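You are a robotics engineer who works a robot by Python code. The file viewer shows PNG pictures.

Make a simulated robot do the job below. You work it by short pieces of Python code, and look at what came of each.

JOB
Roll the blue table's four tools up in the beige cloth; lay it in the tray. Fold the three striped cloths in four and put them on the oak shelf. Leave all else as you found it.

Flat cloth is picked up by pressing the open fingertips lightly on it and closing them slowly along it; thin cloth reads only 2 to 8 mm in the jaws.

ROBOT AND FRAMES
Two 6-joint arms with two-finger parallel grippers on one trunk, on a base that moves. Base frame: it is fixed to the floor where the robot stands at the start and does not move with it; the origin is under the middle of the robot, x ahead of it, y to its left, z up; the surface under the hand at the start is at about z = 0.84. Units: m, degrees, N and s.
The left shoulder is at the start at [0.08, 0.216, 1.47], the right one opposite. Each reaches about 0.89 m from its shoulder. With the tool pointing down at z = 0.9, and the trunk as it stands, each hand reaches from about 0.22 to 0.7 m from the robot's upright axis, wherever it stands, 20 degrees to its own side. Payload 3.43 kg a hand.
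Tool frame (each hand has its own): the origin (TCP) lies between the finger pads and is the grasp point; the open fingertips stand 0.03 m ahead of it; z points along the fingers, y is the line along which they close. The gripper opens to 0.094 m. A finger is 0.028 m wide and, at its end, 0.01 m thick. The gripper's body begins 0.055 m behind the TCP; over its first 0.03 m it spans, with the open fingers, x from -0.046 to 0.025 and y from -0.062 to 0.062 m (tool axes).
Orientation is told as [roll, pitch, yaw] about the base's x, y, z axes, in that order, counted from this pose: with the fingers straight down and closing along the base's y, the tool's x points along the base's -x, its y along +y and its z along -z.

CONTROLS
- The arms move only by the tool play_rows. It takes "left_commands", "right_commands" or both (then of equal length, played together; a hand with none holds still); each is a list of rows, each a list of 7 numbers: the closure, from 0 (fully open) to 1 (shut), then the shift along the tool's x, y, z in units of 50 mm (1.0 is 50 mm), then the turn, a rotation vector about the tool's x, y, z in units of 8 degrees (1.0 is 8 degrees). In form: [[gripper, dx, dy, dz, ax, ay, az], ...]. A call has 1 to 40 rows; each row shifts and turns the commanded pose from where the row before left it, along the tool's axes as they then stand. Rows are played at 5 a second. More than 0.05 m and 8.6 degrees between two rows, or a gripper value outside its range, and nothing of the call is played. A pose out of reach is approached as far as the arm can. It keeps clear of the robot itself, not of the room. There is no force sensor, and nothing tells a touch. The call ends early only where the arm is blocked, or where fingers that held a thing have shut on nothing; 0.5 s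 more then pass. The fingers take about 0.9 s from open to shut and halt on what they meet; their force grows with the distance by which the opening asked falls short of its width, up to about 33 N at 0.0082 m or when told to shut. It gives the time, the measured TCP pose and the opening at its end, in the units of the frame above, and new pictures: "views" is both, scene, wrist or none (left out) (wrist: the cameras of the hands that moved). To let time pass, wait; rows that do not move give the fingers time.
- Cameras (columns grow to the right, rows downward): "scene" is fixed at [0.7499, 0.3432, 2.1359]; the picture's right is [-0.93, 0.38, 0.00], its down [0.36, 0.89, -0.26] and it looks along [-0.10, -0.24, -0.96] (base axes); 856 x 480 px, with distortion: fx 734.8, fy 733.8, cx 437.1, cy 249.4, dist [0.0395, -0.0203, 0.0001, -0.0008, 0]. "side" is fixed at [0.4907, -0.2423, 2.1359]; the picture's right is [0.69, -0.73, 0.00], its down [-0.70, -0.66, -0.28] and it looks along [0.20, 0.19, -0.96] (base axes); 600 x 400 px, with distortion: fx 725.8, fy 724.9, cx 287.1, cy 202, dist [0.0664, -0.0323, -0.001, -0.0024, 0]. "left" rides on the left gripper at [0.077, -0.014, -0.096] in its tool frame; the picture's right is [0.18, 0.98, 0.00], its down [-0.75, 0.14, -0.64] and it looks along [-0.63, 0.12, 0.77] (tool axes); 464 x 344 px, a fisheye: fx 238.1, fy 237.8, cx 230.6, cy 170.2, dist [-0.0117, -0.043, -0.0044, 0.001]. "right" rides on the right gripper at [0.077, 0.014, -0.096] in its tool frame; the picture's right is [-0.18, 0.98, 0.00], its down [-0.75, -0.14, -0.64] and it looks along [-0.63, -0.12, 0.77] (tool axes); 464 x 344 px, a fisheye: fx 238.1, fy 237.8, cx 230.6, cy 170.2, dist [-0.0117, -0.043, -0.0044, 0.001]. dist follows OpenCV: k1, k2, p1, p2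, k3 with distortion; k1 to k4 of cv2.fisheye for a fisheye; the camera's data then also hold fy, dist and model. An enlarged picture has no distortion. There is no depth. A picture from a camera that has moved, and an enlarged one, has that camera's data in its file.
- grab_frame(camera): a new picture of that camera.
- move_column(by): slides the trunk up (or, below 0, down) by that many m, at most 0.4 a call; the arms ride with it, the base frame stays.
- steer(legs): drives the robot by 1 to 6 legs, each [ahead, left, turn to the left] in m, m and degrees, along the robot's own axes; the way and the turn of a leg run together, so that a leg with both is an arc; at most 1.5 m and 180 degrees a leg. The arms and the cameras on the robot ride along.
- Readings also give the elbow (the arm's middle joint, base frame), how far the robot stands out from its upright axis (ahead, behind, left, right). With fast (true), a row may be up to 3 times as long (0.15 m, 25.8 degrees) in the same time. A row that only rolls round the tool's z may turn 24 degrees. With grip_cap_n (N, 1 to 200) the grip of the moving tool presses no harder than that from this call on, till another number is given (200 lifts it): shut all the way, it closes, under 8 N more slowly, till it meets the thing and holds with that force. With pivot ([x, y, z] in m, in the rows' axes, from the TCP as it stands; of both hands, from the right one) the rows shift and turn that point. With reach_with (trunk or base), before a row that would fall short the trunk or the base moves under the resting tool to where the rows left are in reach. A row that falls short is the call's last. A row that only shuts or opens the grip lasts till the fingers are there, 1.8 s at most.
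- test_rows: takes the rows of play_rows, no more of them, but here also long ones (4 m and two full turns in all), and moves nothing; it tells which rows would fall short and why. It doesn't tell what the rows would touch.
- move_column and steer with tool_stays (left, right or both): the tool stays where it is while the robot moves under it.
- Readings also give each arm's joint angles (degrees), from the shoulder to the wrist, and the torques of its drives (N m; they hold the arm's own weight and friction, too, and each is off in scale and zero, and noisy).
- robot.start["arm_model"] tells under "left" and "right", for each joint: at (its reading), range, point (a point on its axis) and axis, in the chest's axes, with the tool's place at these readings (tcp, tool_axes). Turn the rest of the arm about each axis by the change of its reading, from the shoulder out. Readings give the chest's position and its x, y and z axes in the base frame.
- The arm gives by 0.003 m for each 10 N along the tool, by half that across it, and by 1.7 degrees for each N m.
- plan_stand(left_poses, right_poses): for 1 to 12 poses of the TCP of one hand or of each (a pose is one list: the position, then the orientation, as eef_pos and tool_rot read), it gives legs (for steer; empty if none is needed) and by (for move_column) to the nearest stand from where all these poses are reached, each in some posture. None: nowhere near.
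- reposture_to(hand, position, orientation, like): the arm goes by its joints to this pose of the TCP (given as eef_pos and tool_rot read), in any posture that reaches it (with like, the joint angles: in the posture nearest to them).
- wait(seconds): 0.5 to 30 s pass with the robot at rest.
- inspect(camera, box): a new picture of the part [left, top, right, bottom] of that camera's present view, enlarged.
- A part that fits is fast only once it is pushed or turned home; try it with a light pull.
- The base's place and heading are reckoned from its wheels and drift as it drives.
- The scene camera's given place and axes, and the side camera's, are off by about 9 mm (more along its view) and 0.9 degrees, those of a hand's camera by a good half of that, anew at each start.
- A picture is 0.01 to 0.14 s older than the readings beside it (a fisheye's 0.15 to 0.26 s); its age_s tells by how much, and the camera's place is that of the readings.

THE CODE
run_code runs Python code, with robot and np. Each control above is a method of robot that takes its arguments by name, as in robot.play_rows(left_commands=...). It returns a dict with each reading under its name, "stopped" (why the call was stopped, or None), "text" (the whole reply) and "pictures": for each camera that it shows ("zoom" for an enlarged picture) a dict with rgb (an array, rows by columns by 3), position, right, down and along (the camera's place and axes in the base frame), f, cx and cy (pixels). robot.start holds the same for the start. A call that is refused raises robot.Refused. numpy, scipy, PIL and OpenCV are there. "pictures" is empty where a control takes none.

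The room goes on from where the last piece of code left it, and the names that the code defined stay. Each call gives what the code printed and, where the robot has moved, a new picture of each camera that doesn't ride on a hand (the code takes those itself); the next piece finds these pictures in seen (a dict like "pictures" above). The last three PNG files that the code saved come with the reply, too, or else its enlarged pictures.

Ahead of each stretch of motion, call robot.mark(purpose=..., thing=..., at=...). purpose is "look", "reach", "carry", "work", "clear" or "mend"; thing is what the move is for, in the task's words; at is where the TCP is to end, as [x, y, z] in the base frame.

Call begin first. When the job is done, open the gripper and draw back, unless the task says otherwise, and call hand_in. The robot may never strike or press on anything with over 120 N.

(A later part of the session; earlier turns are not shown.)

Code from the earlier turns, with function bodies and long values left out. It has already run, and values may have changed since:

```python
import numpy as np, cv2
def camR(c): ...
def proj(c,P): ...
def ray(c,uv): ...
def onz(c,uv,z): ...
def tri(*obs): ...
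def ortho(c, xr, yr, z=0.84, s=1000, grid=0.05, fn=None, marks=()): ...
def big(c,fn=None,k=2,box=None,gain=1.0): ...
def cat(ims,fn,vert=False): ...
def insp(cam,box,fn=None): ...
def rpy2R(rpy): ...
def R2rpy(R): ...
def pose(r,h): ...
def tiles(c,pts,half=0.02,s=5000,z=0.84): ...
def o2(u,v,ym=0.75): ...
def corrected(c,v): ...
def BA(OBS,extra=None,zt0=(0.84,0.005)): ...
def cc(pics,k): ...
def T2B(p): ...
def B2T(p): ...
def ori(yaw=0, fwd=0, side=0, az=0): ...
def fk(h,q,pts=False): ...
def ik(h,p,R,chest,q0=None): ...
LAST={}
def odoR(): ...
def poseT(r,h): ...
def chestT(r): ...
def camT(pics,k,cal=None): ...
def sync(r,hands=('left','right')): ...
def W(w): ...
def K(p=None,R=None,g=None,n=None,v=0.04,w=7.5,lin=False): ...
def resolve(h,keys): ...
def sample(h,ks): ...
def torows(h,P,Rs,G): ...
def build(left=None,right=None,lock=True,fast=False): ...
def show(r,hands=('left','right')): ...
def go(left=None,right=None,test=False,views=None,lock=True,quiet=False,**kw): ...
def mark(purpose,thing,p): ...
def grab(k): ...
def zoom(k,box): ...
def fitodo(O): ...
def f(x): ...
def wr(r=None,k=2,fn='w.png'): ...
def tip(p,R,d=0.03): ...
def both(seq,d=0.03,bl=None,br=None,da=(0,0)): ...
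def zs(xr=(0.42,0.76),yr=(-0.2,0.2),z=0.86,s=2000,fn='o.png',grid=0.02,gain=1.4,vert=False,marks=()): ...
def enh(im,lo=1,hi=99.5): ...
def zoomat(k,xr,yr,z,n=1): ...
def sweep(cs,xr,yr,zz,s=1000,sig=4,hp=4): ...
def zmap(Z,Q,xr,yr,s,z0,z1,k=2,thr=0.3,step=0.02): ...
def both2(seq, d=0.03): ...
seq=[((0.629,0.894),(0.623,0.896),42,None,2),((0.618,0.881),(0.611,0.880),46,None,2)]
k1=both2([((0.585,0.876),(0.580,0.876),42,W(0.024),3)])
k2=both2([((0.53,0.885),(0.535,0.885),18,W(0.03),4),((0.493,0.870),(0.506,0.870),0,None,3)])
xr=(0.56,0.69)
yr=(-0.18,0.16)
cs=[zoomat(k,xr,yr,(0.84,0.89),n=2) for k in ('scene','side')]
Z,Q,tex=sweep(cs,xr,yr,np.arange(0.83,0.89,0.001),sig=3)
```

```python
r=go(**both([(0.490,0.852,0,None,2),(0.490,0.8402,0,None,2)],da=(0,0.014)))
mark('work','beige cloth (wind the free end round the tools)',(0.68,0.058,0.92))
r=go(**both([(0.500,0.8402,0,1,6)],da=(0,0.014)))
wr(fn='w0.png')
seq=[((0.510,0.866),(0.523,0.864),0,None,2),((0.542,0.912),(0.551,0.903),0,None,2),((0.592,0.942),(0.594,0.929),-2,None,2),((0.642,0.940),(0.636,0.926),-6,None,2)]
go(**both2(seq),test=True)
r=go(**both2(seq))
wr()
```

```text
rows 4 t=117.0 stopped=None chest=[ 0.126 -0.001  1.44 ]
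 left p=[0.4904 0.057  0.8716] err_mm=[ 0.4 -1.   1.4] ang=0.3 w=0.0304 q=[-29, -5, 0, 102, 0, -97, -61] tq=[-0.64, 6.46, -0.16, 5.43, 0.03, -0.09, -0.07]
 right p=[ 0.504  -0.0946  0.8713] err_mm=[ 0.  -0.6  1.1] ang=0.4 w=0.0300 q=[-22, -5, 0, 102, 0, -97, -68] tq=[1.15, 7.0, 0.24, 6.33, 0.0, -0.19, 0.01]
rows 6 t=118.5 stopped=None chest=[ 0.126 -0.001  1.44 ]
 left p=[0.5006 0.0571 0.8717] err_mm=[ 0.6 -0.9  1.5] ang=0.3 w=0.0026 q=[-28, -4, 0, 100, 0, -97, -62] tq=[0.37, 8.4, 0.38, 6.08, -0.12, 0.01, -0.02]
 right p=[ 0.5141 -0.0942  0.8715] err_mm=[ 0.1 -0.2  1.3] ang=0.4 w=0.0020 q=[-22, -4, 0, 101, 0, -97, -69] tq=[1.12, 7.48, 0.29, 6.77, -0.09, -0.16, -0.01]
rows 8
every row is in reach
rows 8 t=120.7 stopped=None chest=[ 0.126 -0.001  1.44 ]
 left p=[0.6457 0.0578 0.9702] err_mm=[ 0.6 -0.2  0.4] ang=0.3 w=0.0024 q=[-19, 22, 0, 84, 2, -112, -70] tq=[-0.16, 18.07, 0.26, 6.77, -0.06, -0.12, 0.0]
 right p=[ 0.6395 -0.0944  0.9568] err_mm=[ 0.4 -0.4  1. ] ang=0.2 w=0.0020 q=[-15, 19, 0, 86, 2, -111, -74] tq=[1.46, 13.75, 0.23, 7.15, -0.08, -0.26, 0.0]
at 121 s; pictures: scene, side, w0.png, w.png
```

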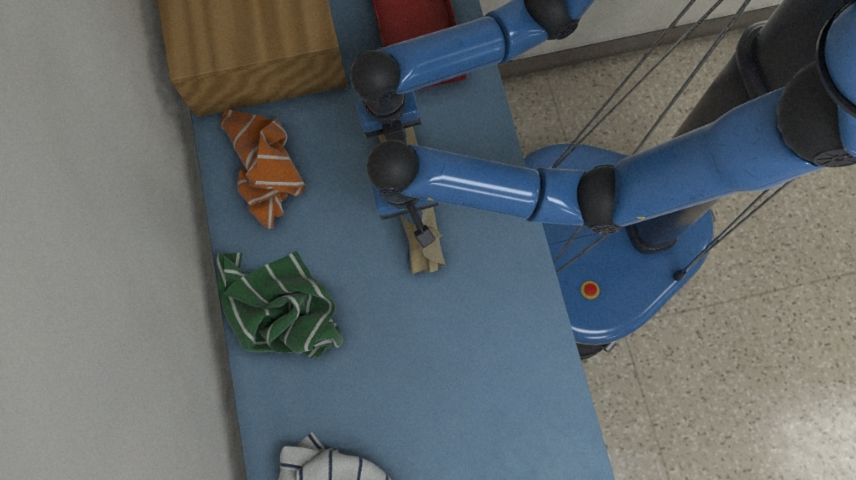

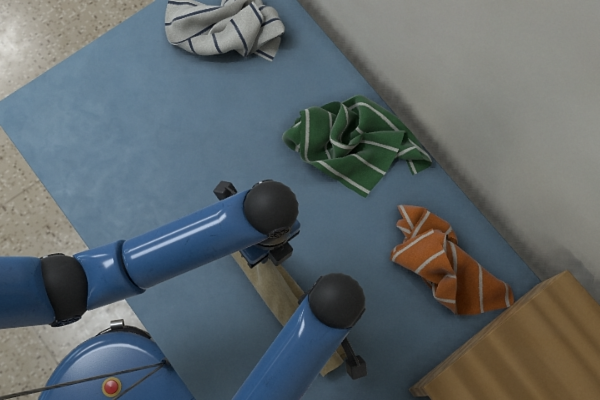

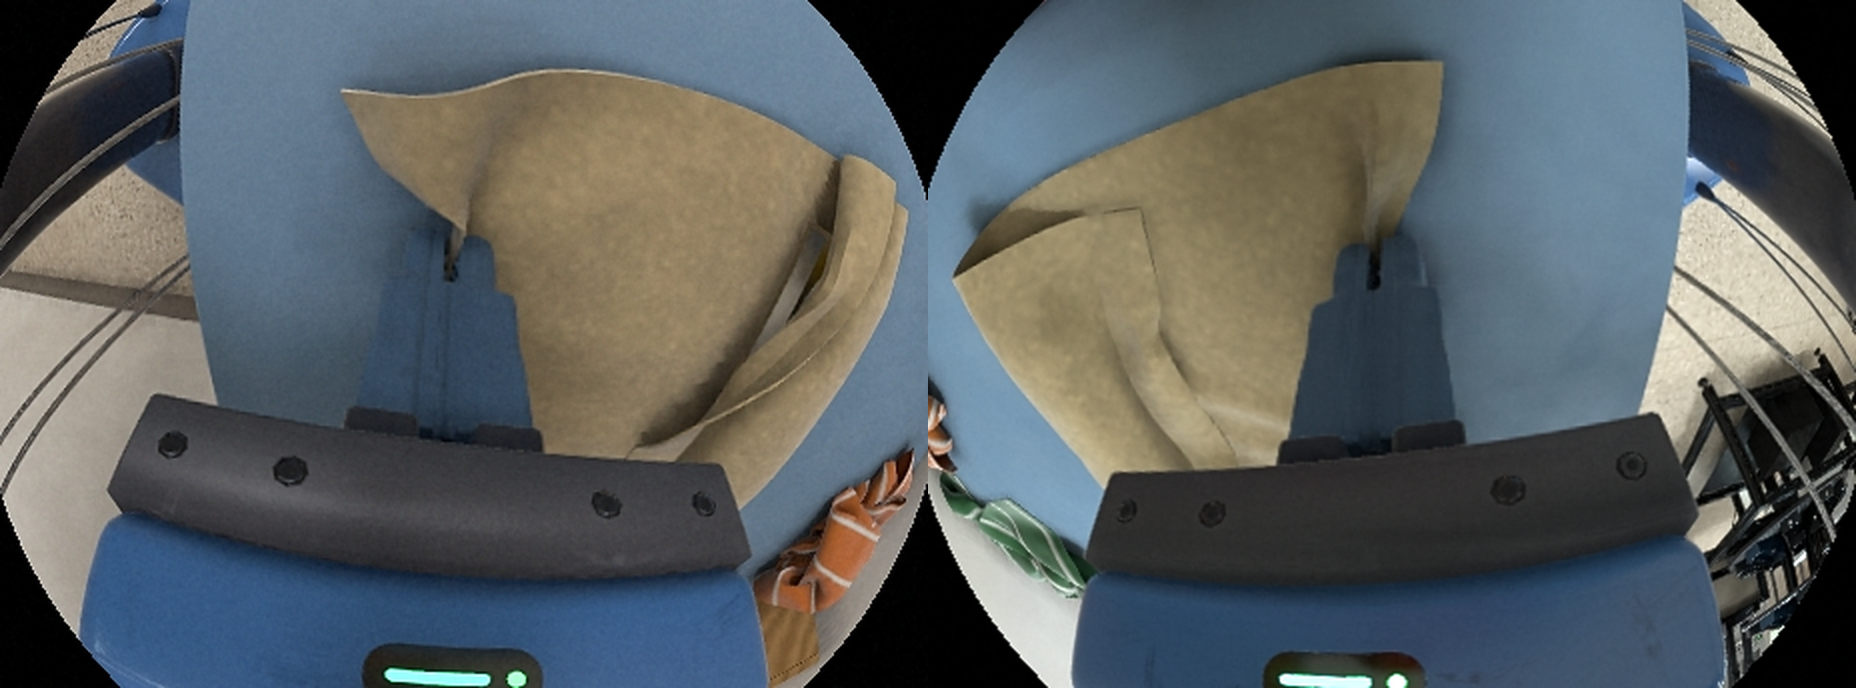

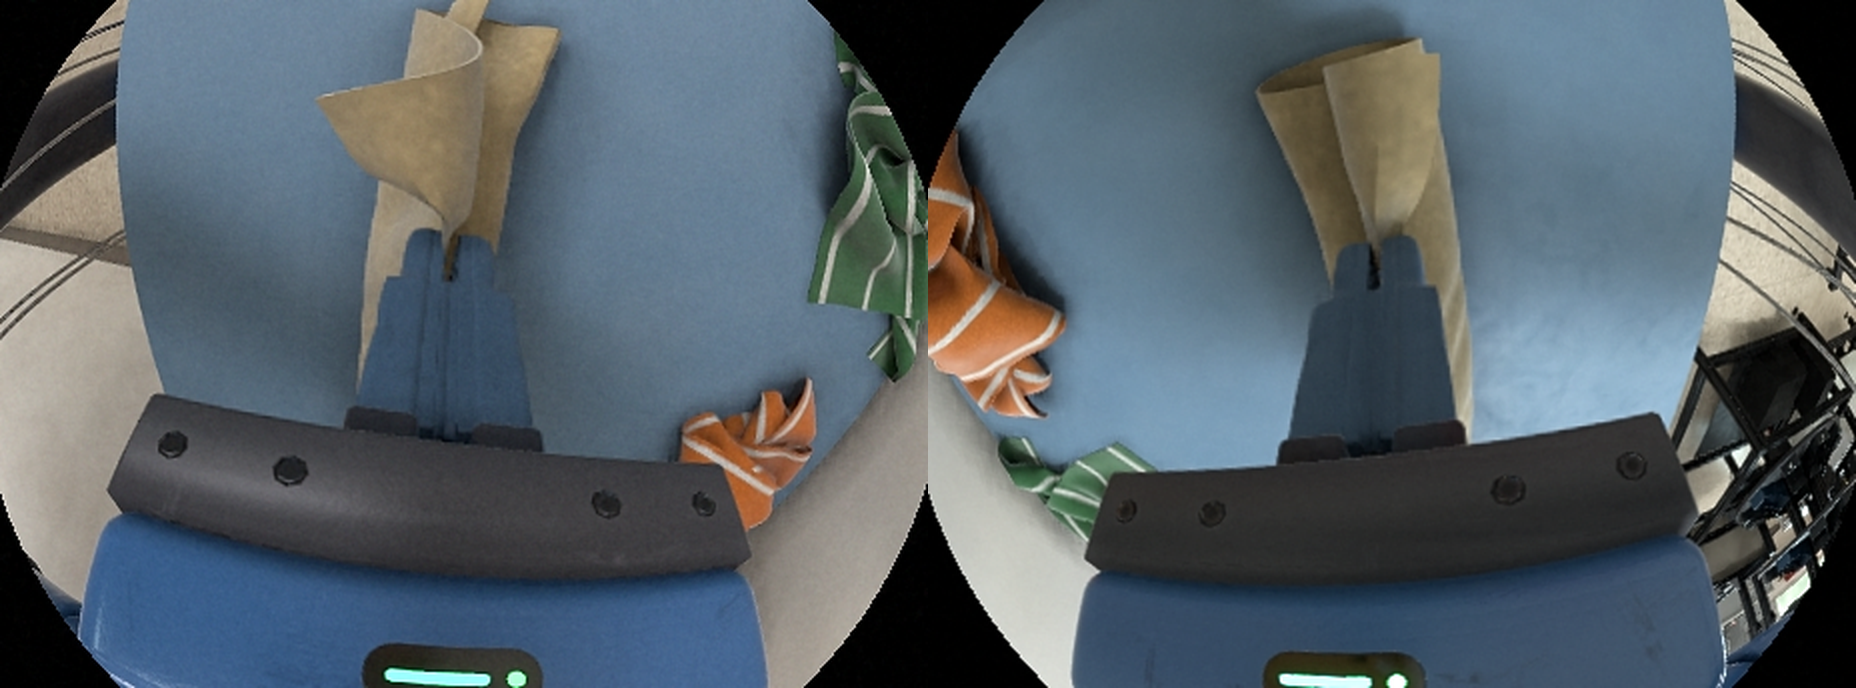

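```python
seq=[((0.674,0.918),(0.663,0.910),-10,None,2),((0.691,0.886),(0.678,0.886),-13,None,3)]
go(**both2(seq),test=True)
r=go(**both2(seq))
wr()
a=zoom('left',(130,0,330,190)); b=zoom('right',(130,0,330,190))
cat([enh(a['rgb']).resize((800,int(800*a['rgb'].shape[0]/a['rgb'].shape[1]))),enh(b['rgb']).resize((800,int(800*b['rgb'].shape[0]/b['rgb'].shape[1])))],'z1.png')
zs(z=0.865,xr=(0.56,0.76),gain=1.5)
```

```text
rows 5
every row is in reach
rows 5 t=122.5 stopped=None chest=[ 0.126 -0.001  1.44 ]
 left p=[0.6987 0.0578 0.9146] err_mm=[ 0.9 -0.2 -0.6] ang=0.3 w=0.0024 q=[-16, 37, 0, 49, 4, -99, -74] tq=[-0.01, 22.21, 0.22, 6.38, 0.01, -0.36, 0.04]
 right p=[ 0.6847 -0.0944  0.9156] err_mm=[-0.  -0.4  0.4] ang=0.2 w=0.0020 q=[-13, 32, 0, 59, 3, -103, -77] tq=[1.6, 16.6, 0.3, 7.08, -0.01, -0.57, -0.03]
at 123 s; pictures: scene, side, w.png, z1.png, o.png
```

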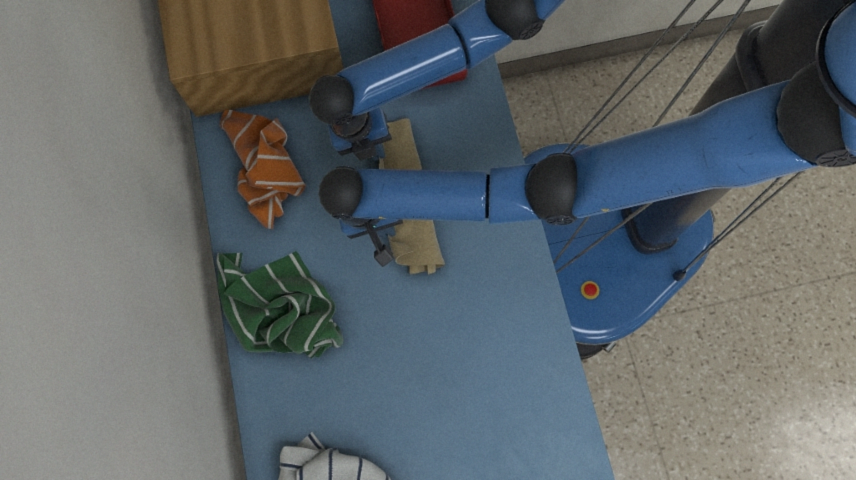

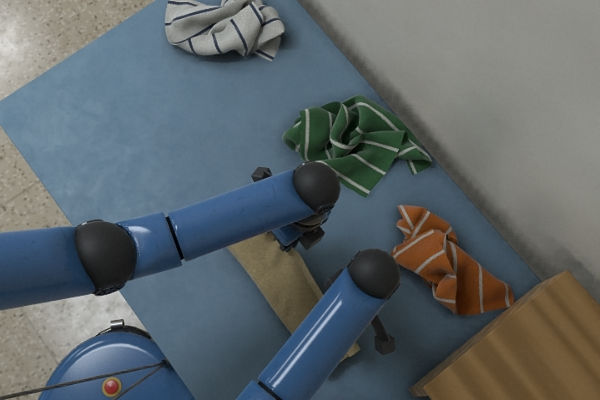

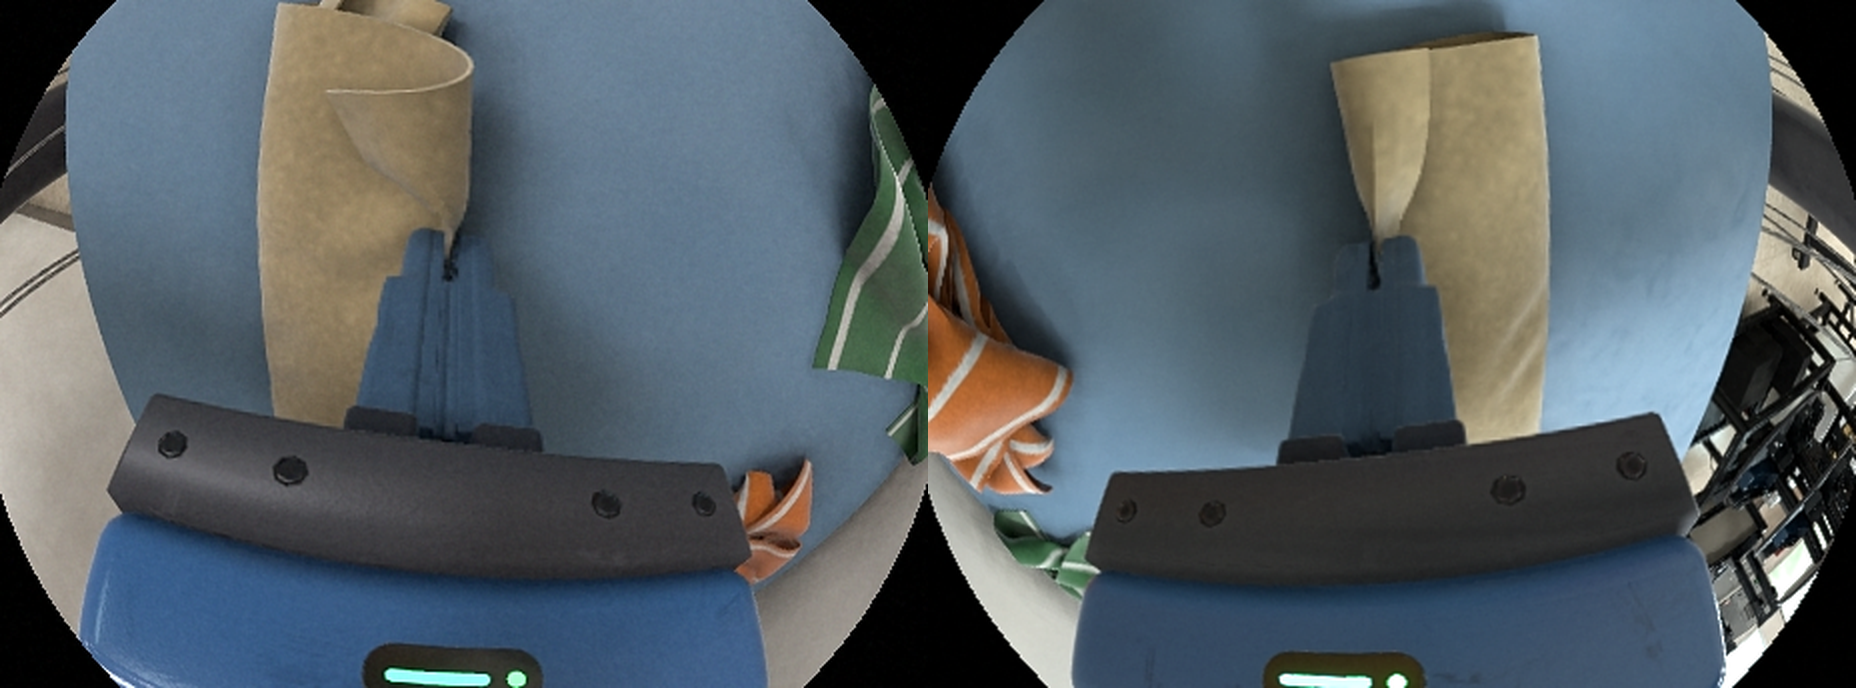

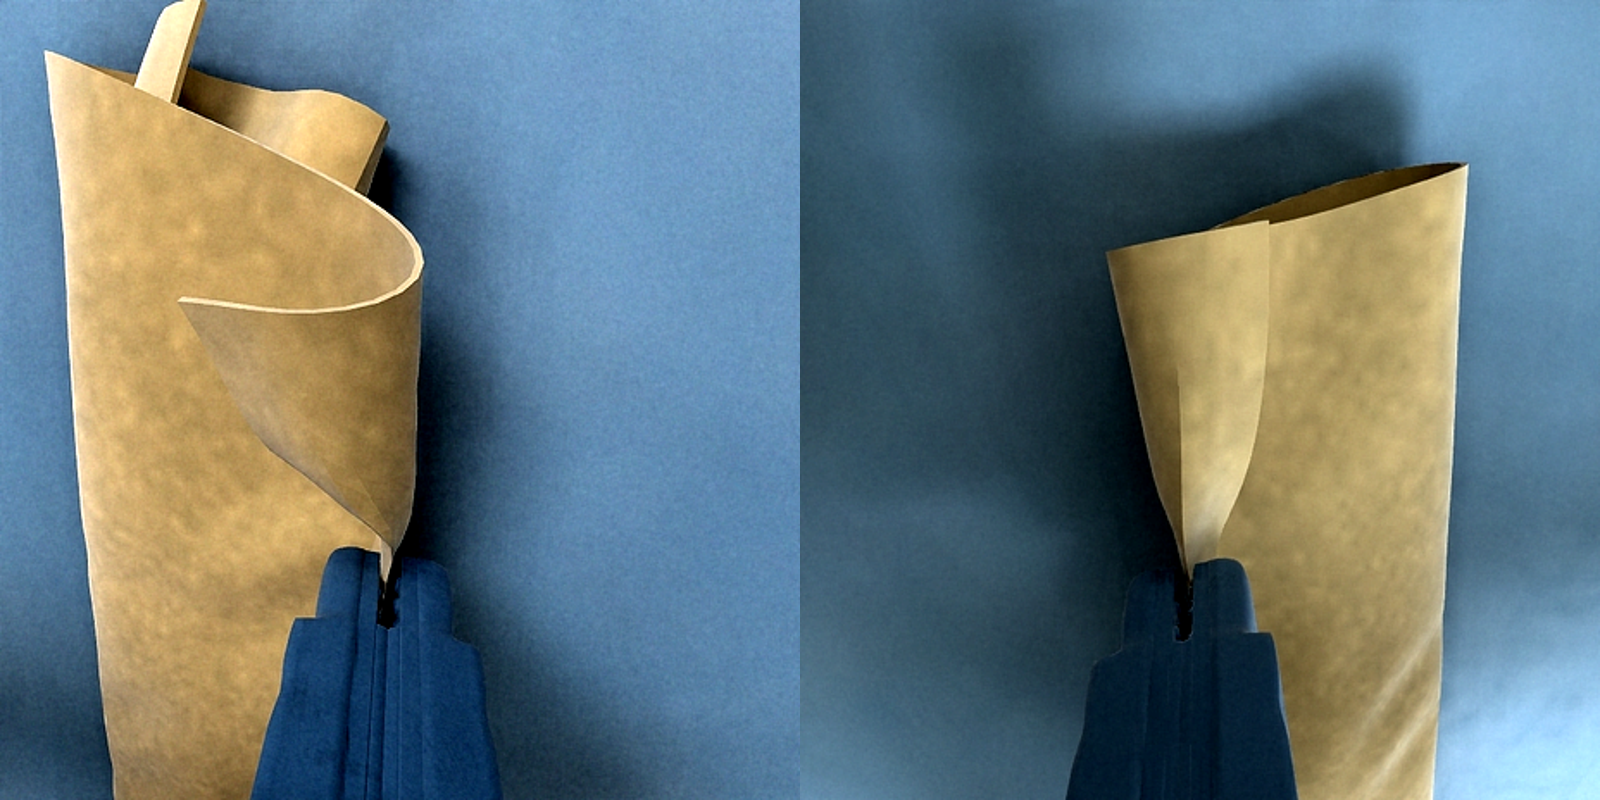

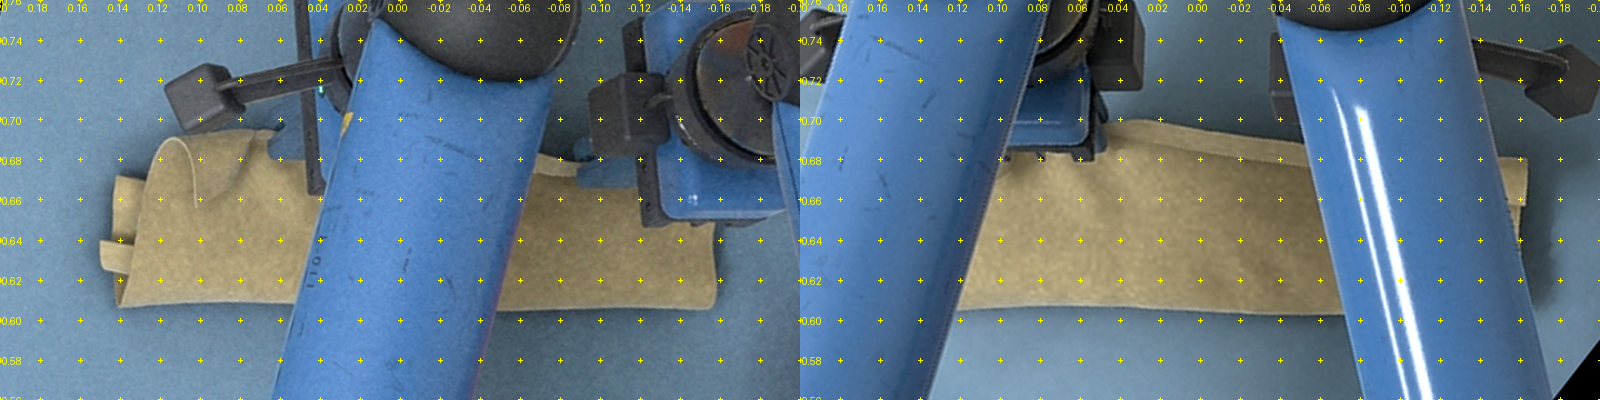

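```python
seq=[((0.695,0.868),(0.686,0.872),-13,None,3)]
r=go(**both2(seq))
a0=[big(grab(h),k=1.5,gain=1.3) for h in ('left','right')]
mark('clear','beige cloth',(0.73,0.058,0.90))
r=go(**both2([((0.697,0.866),(0.690,0.868),-12,W(0.018),2)]),quiet=True)
r=go(**both2([((0.728,0.860),(0.722,0.860),-4,None,3),((0.730,0.895),(0.724,0.895),0,W(0.03),2)]))
cat(a0,'w0.png'); wr()
zs(z=0.86,xr=(0.56,0.76),gain=1.5)
```

```text
rows 3 t=123.8 stopped=None chest=[ 0.126 -0.001  1.44 ]
 left p=[0.7021 0.0573 0.8965] err_mm=[ 0.3 -0.7 -0.7] ang=0.3 w=0.0026 q=[-16, 39, 0, 42, 4, -94, -74] tq=[0.37, 23.29, 0.19, 5.69, 0.06, -0.2, -0.04]
 right p=[ 0.6929 -0.094   0.9018] err_mm=[ 0.2 -0.   0.6] ang=0.2 w=0.0020 q=[-13, 34, 0, 52, 3, -99, -77] tq=[1.52, 17.07, 0.34, 7.1, 0.04, -0.57, -0.02]
rows 5 t=126.3 stopped=None chest=[ 0.127 -0.001  1.44 ]
 left p=[0.7311 0.0578 0.9241] err_mm=[ 1.1 -0.2 -0.9] ang=0.3 w=0.0296 q=[-17, 33, 0, 59, 0, -92, -73] tq=[-0.02, 22.6, 0.07, 6.58, 0.09, 0.02, -0.03]
 right p=[ 0.7243 -0.0943  0.9251] err_mm=[ 0.3 -0.3  0.1] ang=0.3 w=0.0300 q=[-13, 30, 0, 64, 0, -94, -77] tq=[1.57, 17.35, 0.36, 6.84, 0.05, -0.23, -0.03]
at 126 s; pictures: scene, side, w0.png, w.png, o.png
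```

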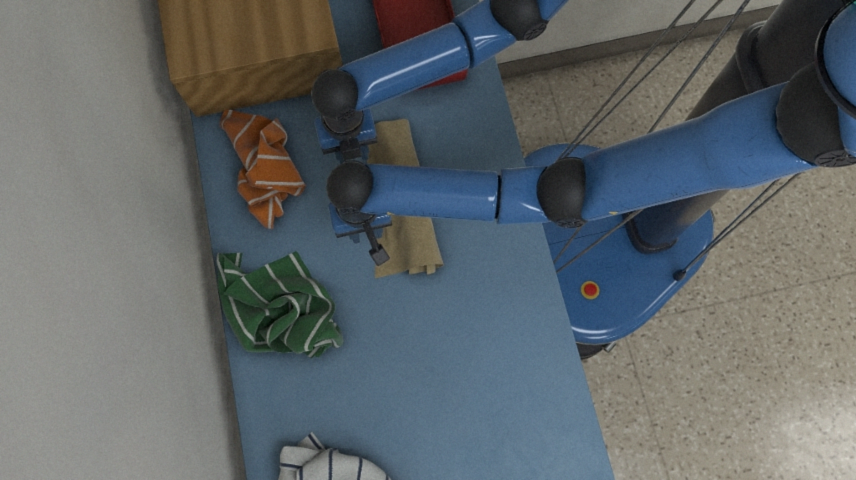

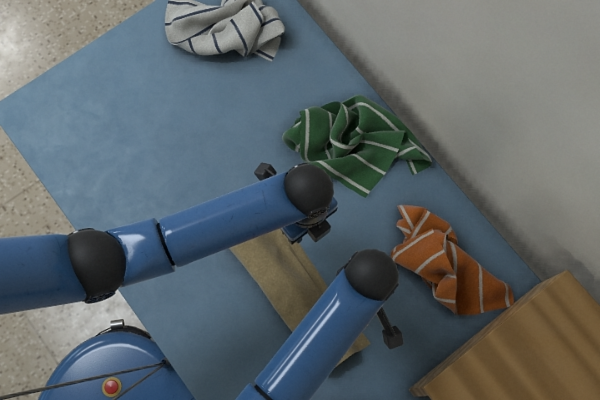

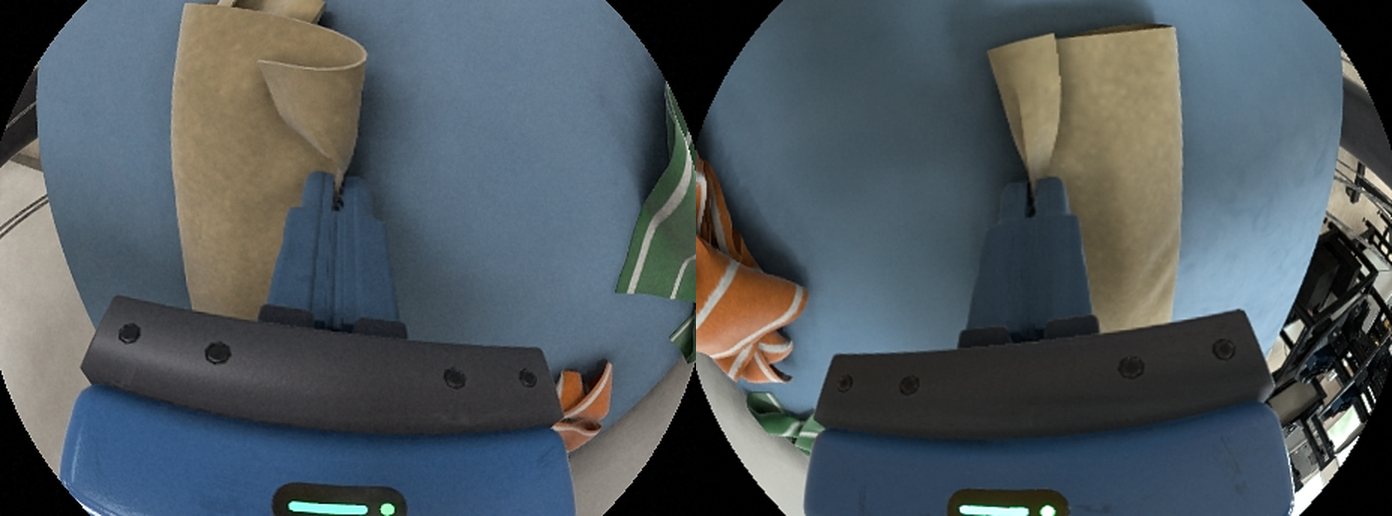

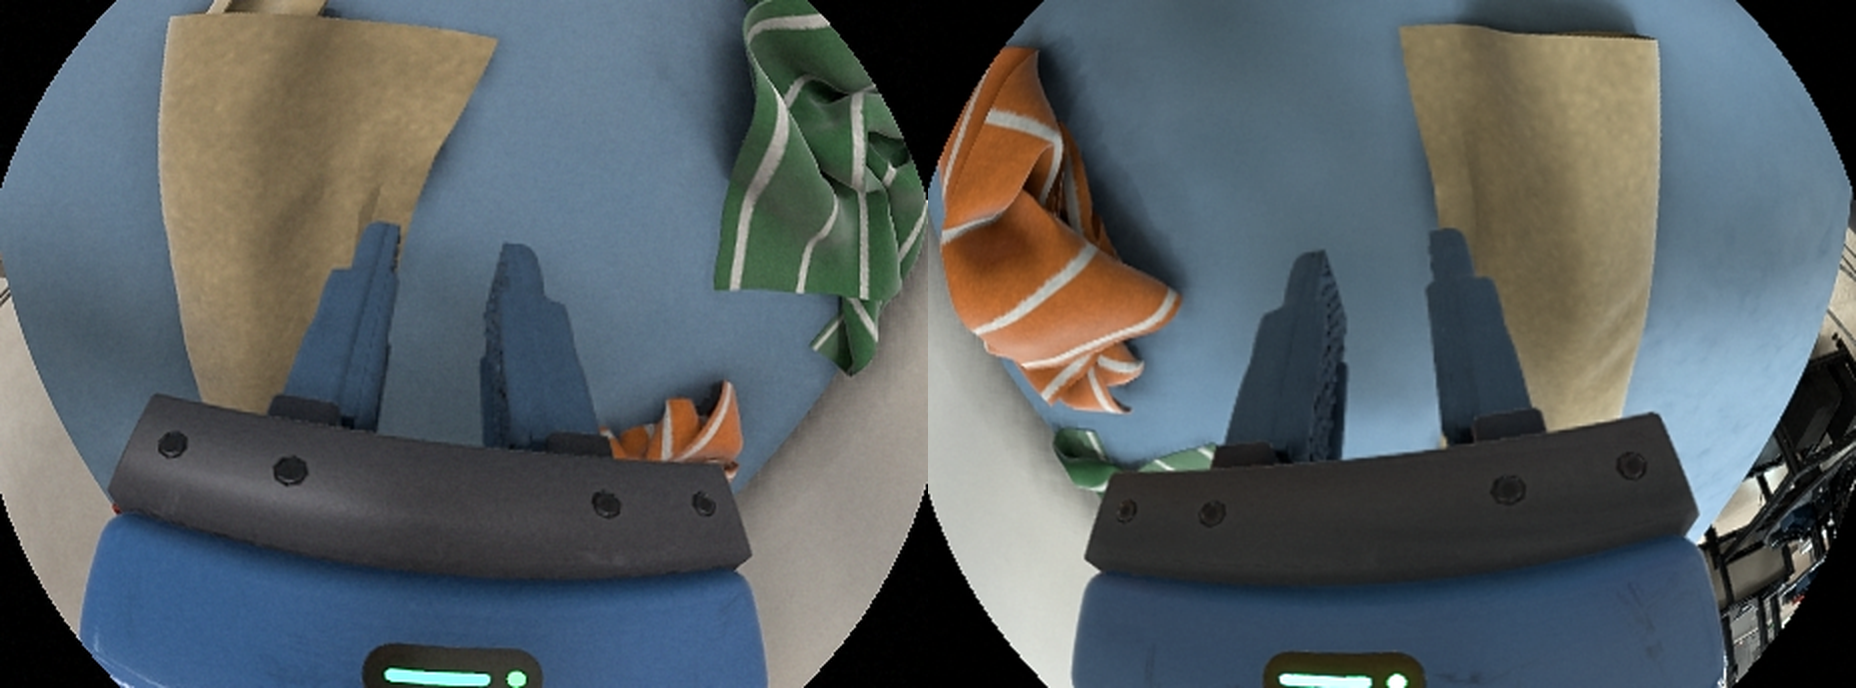

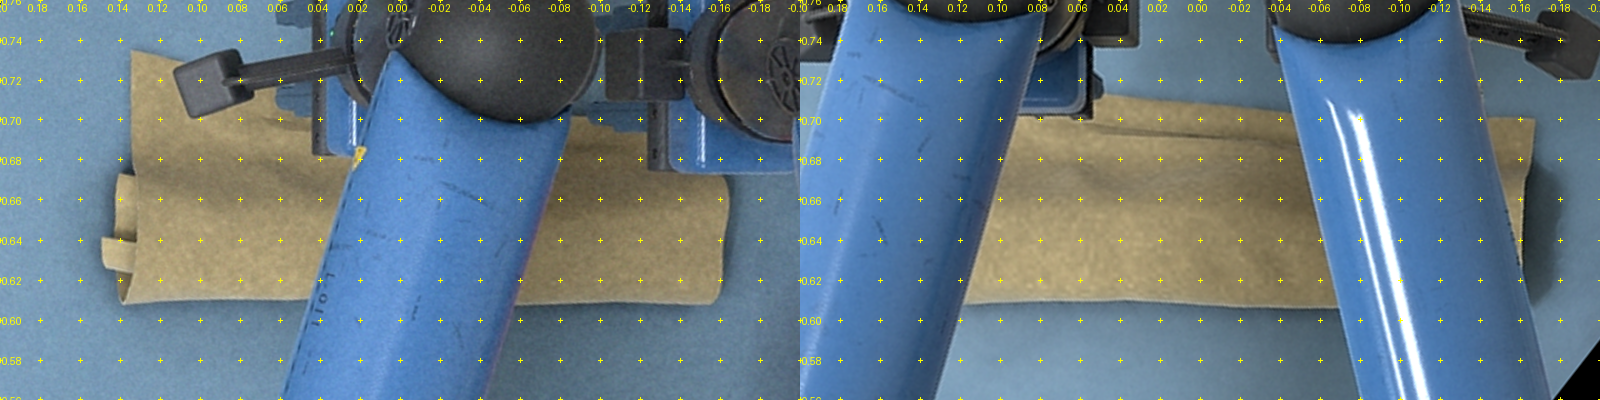

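```python
mark('reach','tool roll',(0.643,-0.002,0.93))
L=[K((0.70,0.12,0.96),n=2),K((0.58,0.32,0.98),ori(-45),W(0.05),n=7)]
Rr=[K((0.705,-0.08,0.945),n=2),K((0.645,-0.002,0.935),ori(90.5),W(0.078),n=7)]
go(left=L,right=Rr,test=True)
r=go(left=L,right=Rr)
big(grab('right'),'w.png',k=2,gain=1.3)
ortho(grab('right'),(0.56,0.76),(-0.17,0.1),z=0.865,s=4000,grid=0.01,fn='o1.png')
zs(z=0.865,xr=(0.56,0.76),gain=1.5)
```

```text
rows 9
every row is in reach
rows 9 t=128.9 stopped=None chest=[ 0.127 -0.002  1.44 ]
 left p=[0.58   0.3198 0.9789] err_mm=[-0.  -0.2 -1.1] ang=0.5 w=0.0506 q=[16, 8, 0, 107, 0, -115, -60] tq=[-0.3, 13.31, 0.28, 6.3, -0.06, -0.11, -0.08]
 right p=[ 0.6455 -0.003   0.9358] err_mm=[ 0.5 -1.   0.8] ang=0.1 w=0.0776 q=[-26, 22, 0, 79, 0, -101, -64] tq=[1.63, 15.21, 0.3, 6.95, 0.03, -0.25, -0.09]
at 129 s; pictures: scene, side, w.png, o1.png, o.png
```

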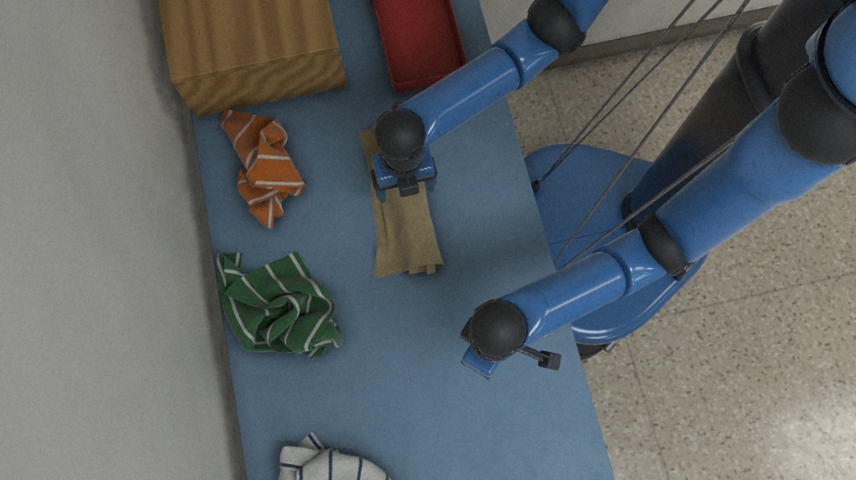

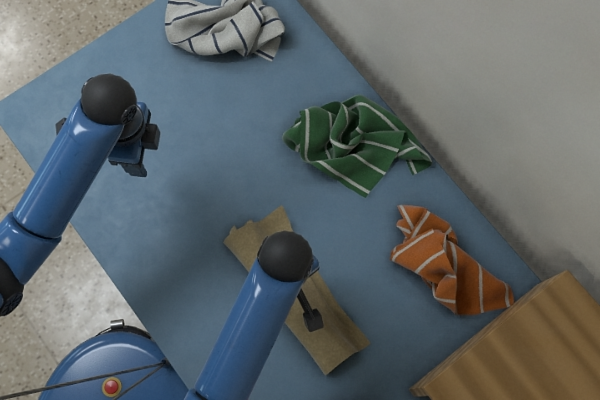

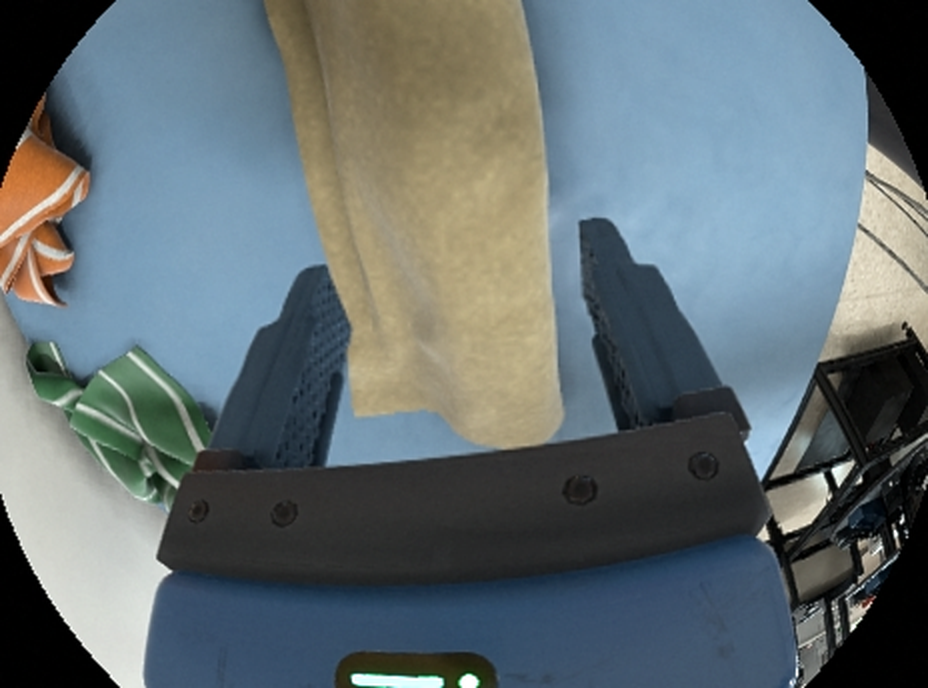

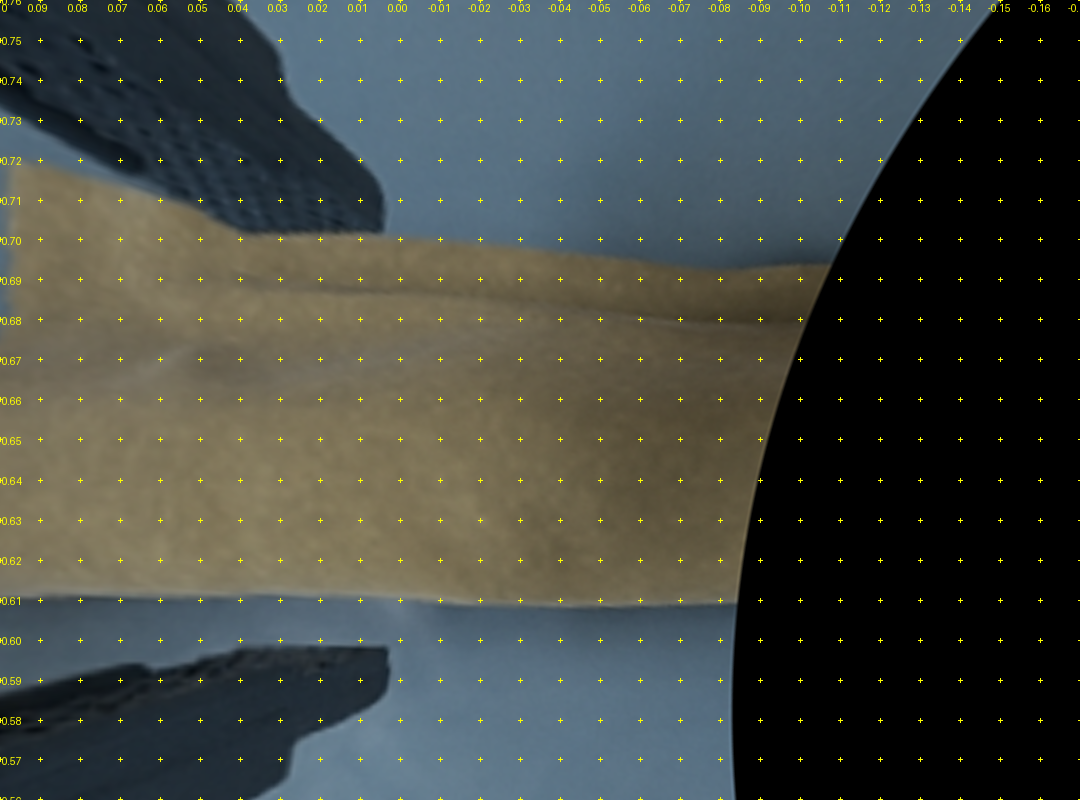

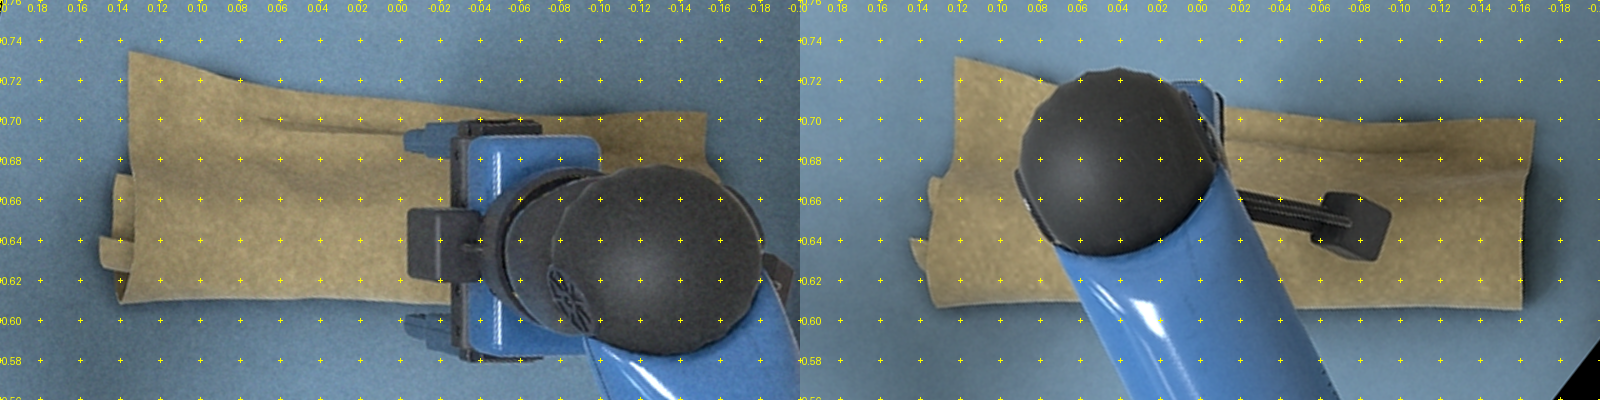

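```python
mark('reach','tool roll',(0.642,-0.002,0.875))
r=go(right=[K((0.6425,-0.002,0.895),n=2),K((0.6425,-0.002,0.8752),n=3)])
a0=big(grab('right'),k=2,gain=1.3)
r=go(right=[K((0.641,-0.002,0.8752),g=1,n=1)],grip_cap_n=11)
r=robot.wait(seconds=0.5); LAST['r']=r; show(r,['right'])
cat([a0,big(grab('right'),k=2,gain=1.3)],'w.png')
zs(z=0.865,xr=(0.56,0.76),gain=1.5)
```

```text
rows 5 t=130.3 stopped=None chest=[ 0.127 -0.001  1.44 ]
 right p=[ 0.6426 -0.0024  0.8753] err_mm=[ 0.1 -0.4  0.1] ang=0.1 w=0.0776 q=[-26, 22, 0, 68, 0, -90, -64] tq=[1.49, 14.84, 0.35, 6.94, -0.04, -0.12, -0.04]
rows 1 t=131.5 stopped=None chest=[ 0.127 -0.001  1.44 ]
 right p=[ 0.6409 -0.0024  0.8756] err_mm=[-0.1 -0.4  0.4] ang=0.1 w=0.0656 q=[-26, 21, 0, 69, 0, -90, -64] tq=[1.9, 14.95, 0.43, 6.68, -0.01, -0.13, -0.09]
t=132.0 stopped=None chest=[ 0.127 -0.001  1.44 ]
 right p=[ 0.6411 -0.0025  0.8753] err_mm=[ 0.1 -0.5  0.1] ang=0.0 w=0.0570 q=[-26, 21, 0, 69, 0, -90, -64] tq=[1.65, 15.37, 0.46, 6.88, -0.01, -0.14, -0.02]
at 133 s; pictures: scene, side, w.png, o.png
```

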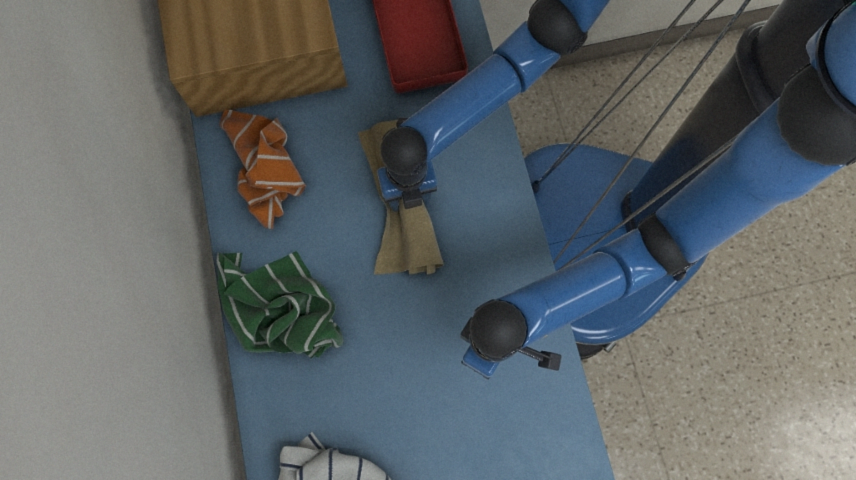

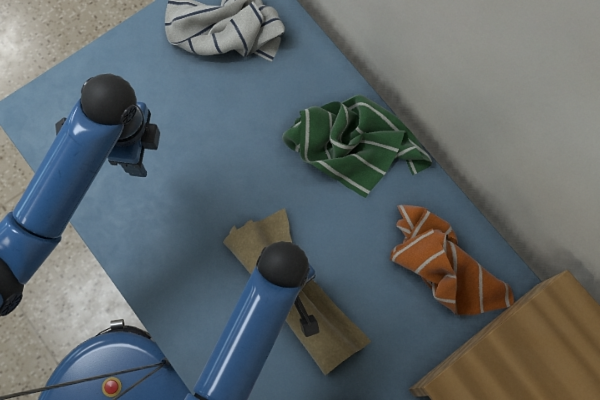

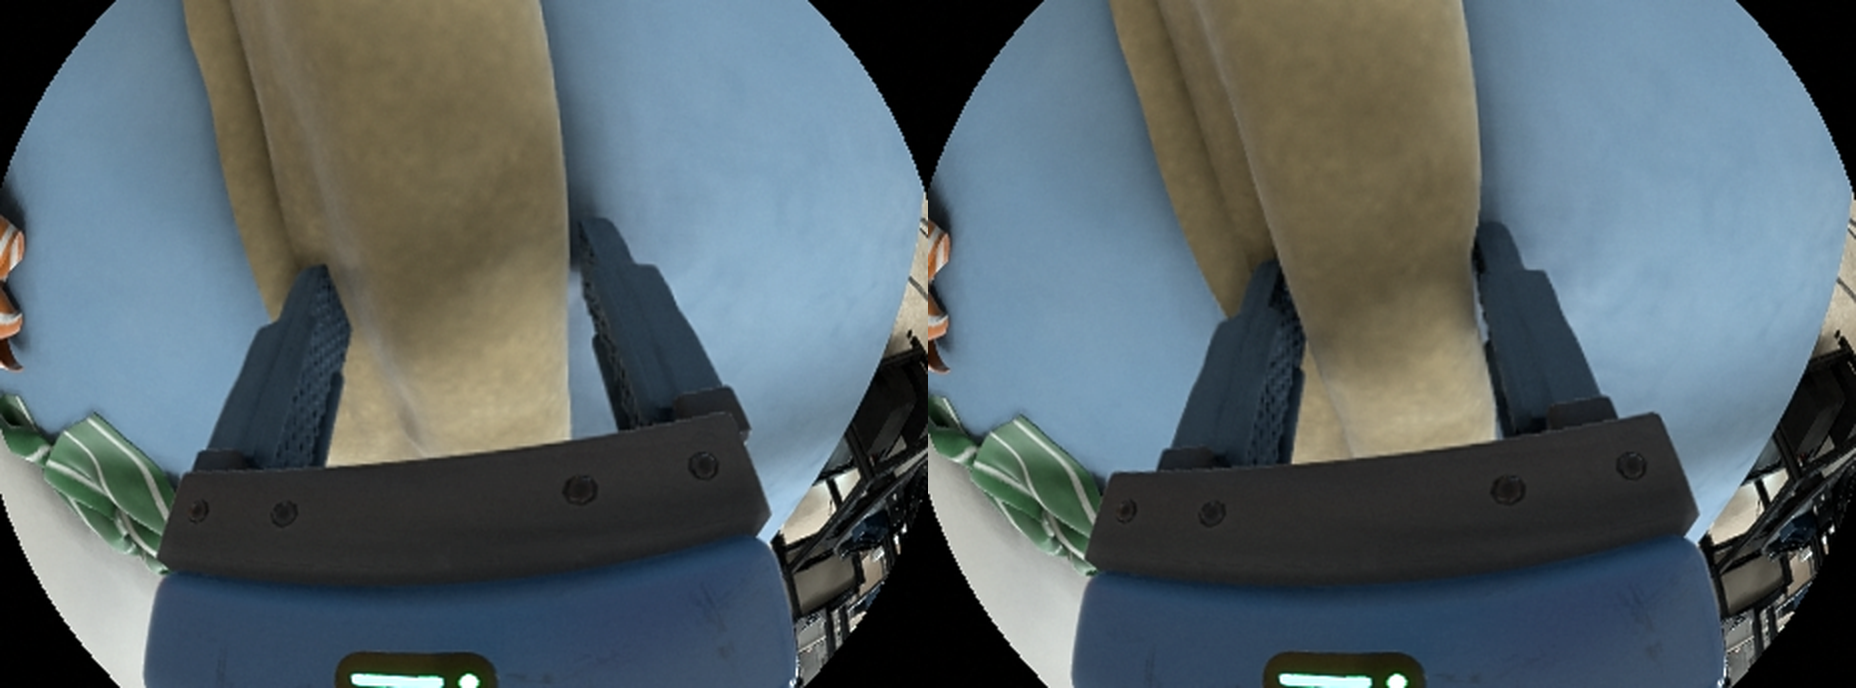

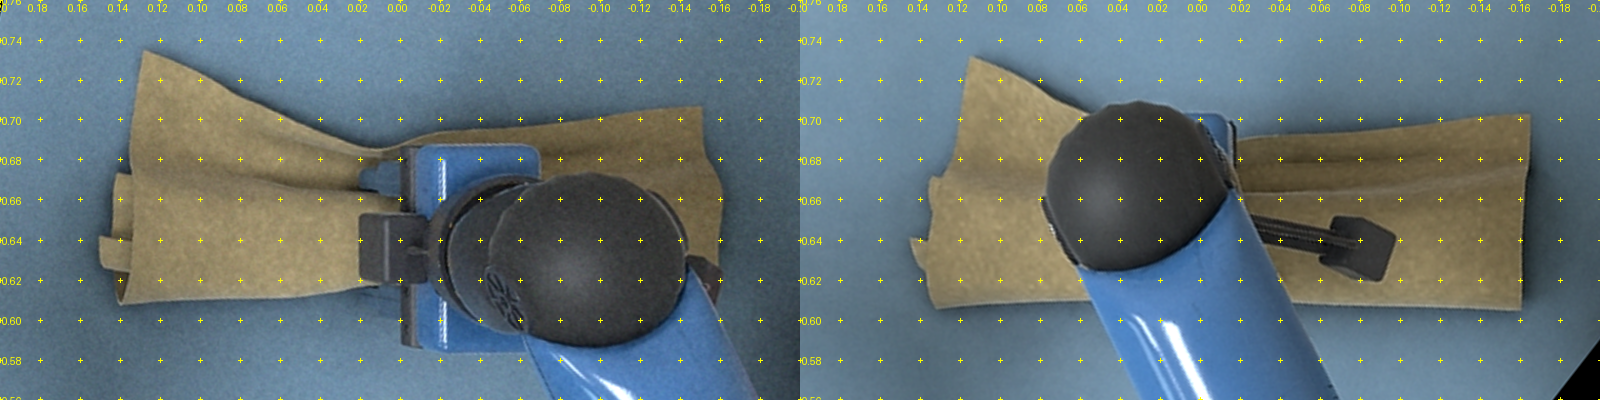

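```python
r=robot.wait(seconds=1.0); LAST['r']=r; show(r,['right'])
big(grab('right'),'w.png',k=2,gain=1.3)
```

```text
t=133.8 stopped=None chest=[ 0.126 -0.001  1.44 ]
 right p=[ 0.6407 -0.002   0.8765] err_mm=[-0.3 -0.   1.3] ang=0.2 w=0.0362 q=[-26, 22, 0, 69, 0, -91, -64] tq=[1.74, 15.03, 0.46, 7.18, -0.02, -0.08, -0.04]
at 134 s; pictures: scene, side, w.png
```

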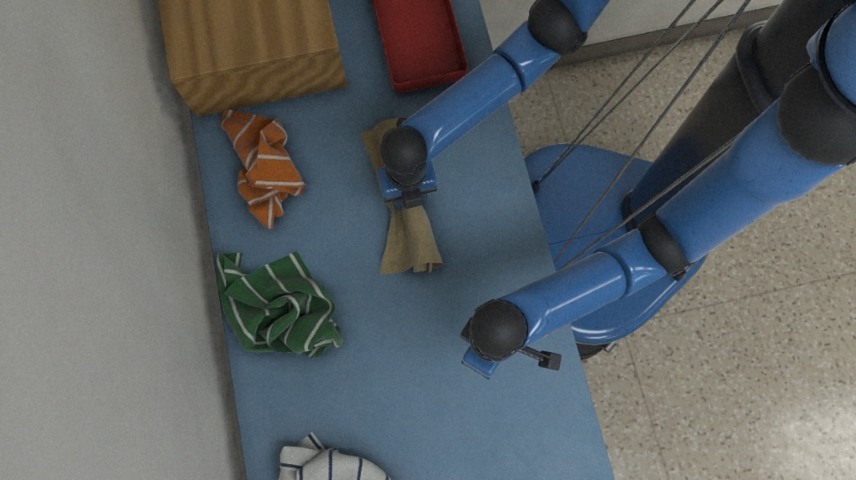

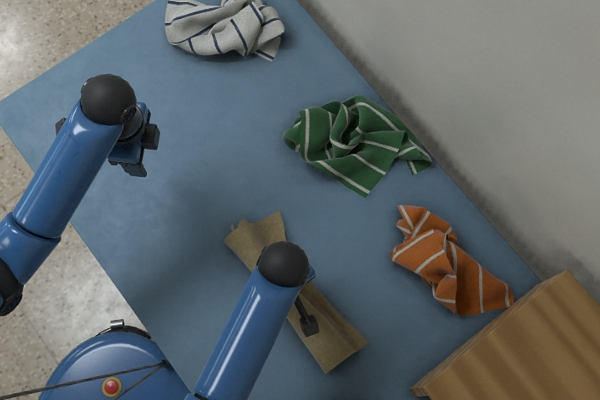

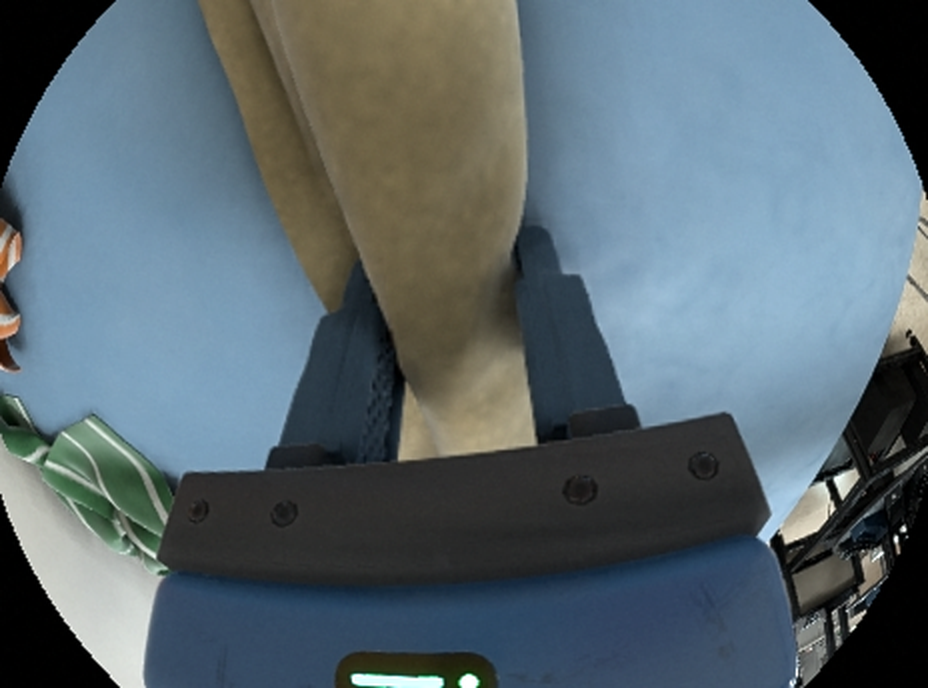

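```python
mark('carry','tool roll',(0.55,-0.402,0.885))
r=go(right=[K((0.640,-0.002,0.885),n=2),K((0.632,-0.003,0.912),n=3)])
big(grab('right'),'w0.png',k=2,gain=1.3)
big(grab('left'),'w1.png',k=2,gain=1.3)
zs(z=0.89,xr=(0.55,0.75),gain=1.5)
```

```text
rows 5 t=135.5 stopped=None chest=[ 0.127 -0.001  1.44 ]
 right p=[ 0.6322 -0.0034  0.9131] err_mm=[ 0.2 -0.4  1.1] ang=0.3 w=0.0308 q=[-27, 20, 0, 78, 0, -98, -64] tq=[1.29, 15.78, 0.3, 7.94, 0.02, -0.26, 0.01]
at 136 s; pictures: scene, side, w0.png, w1.png, o.png
```

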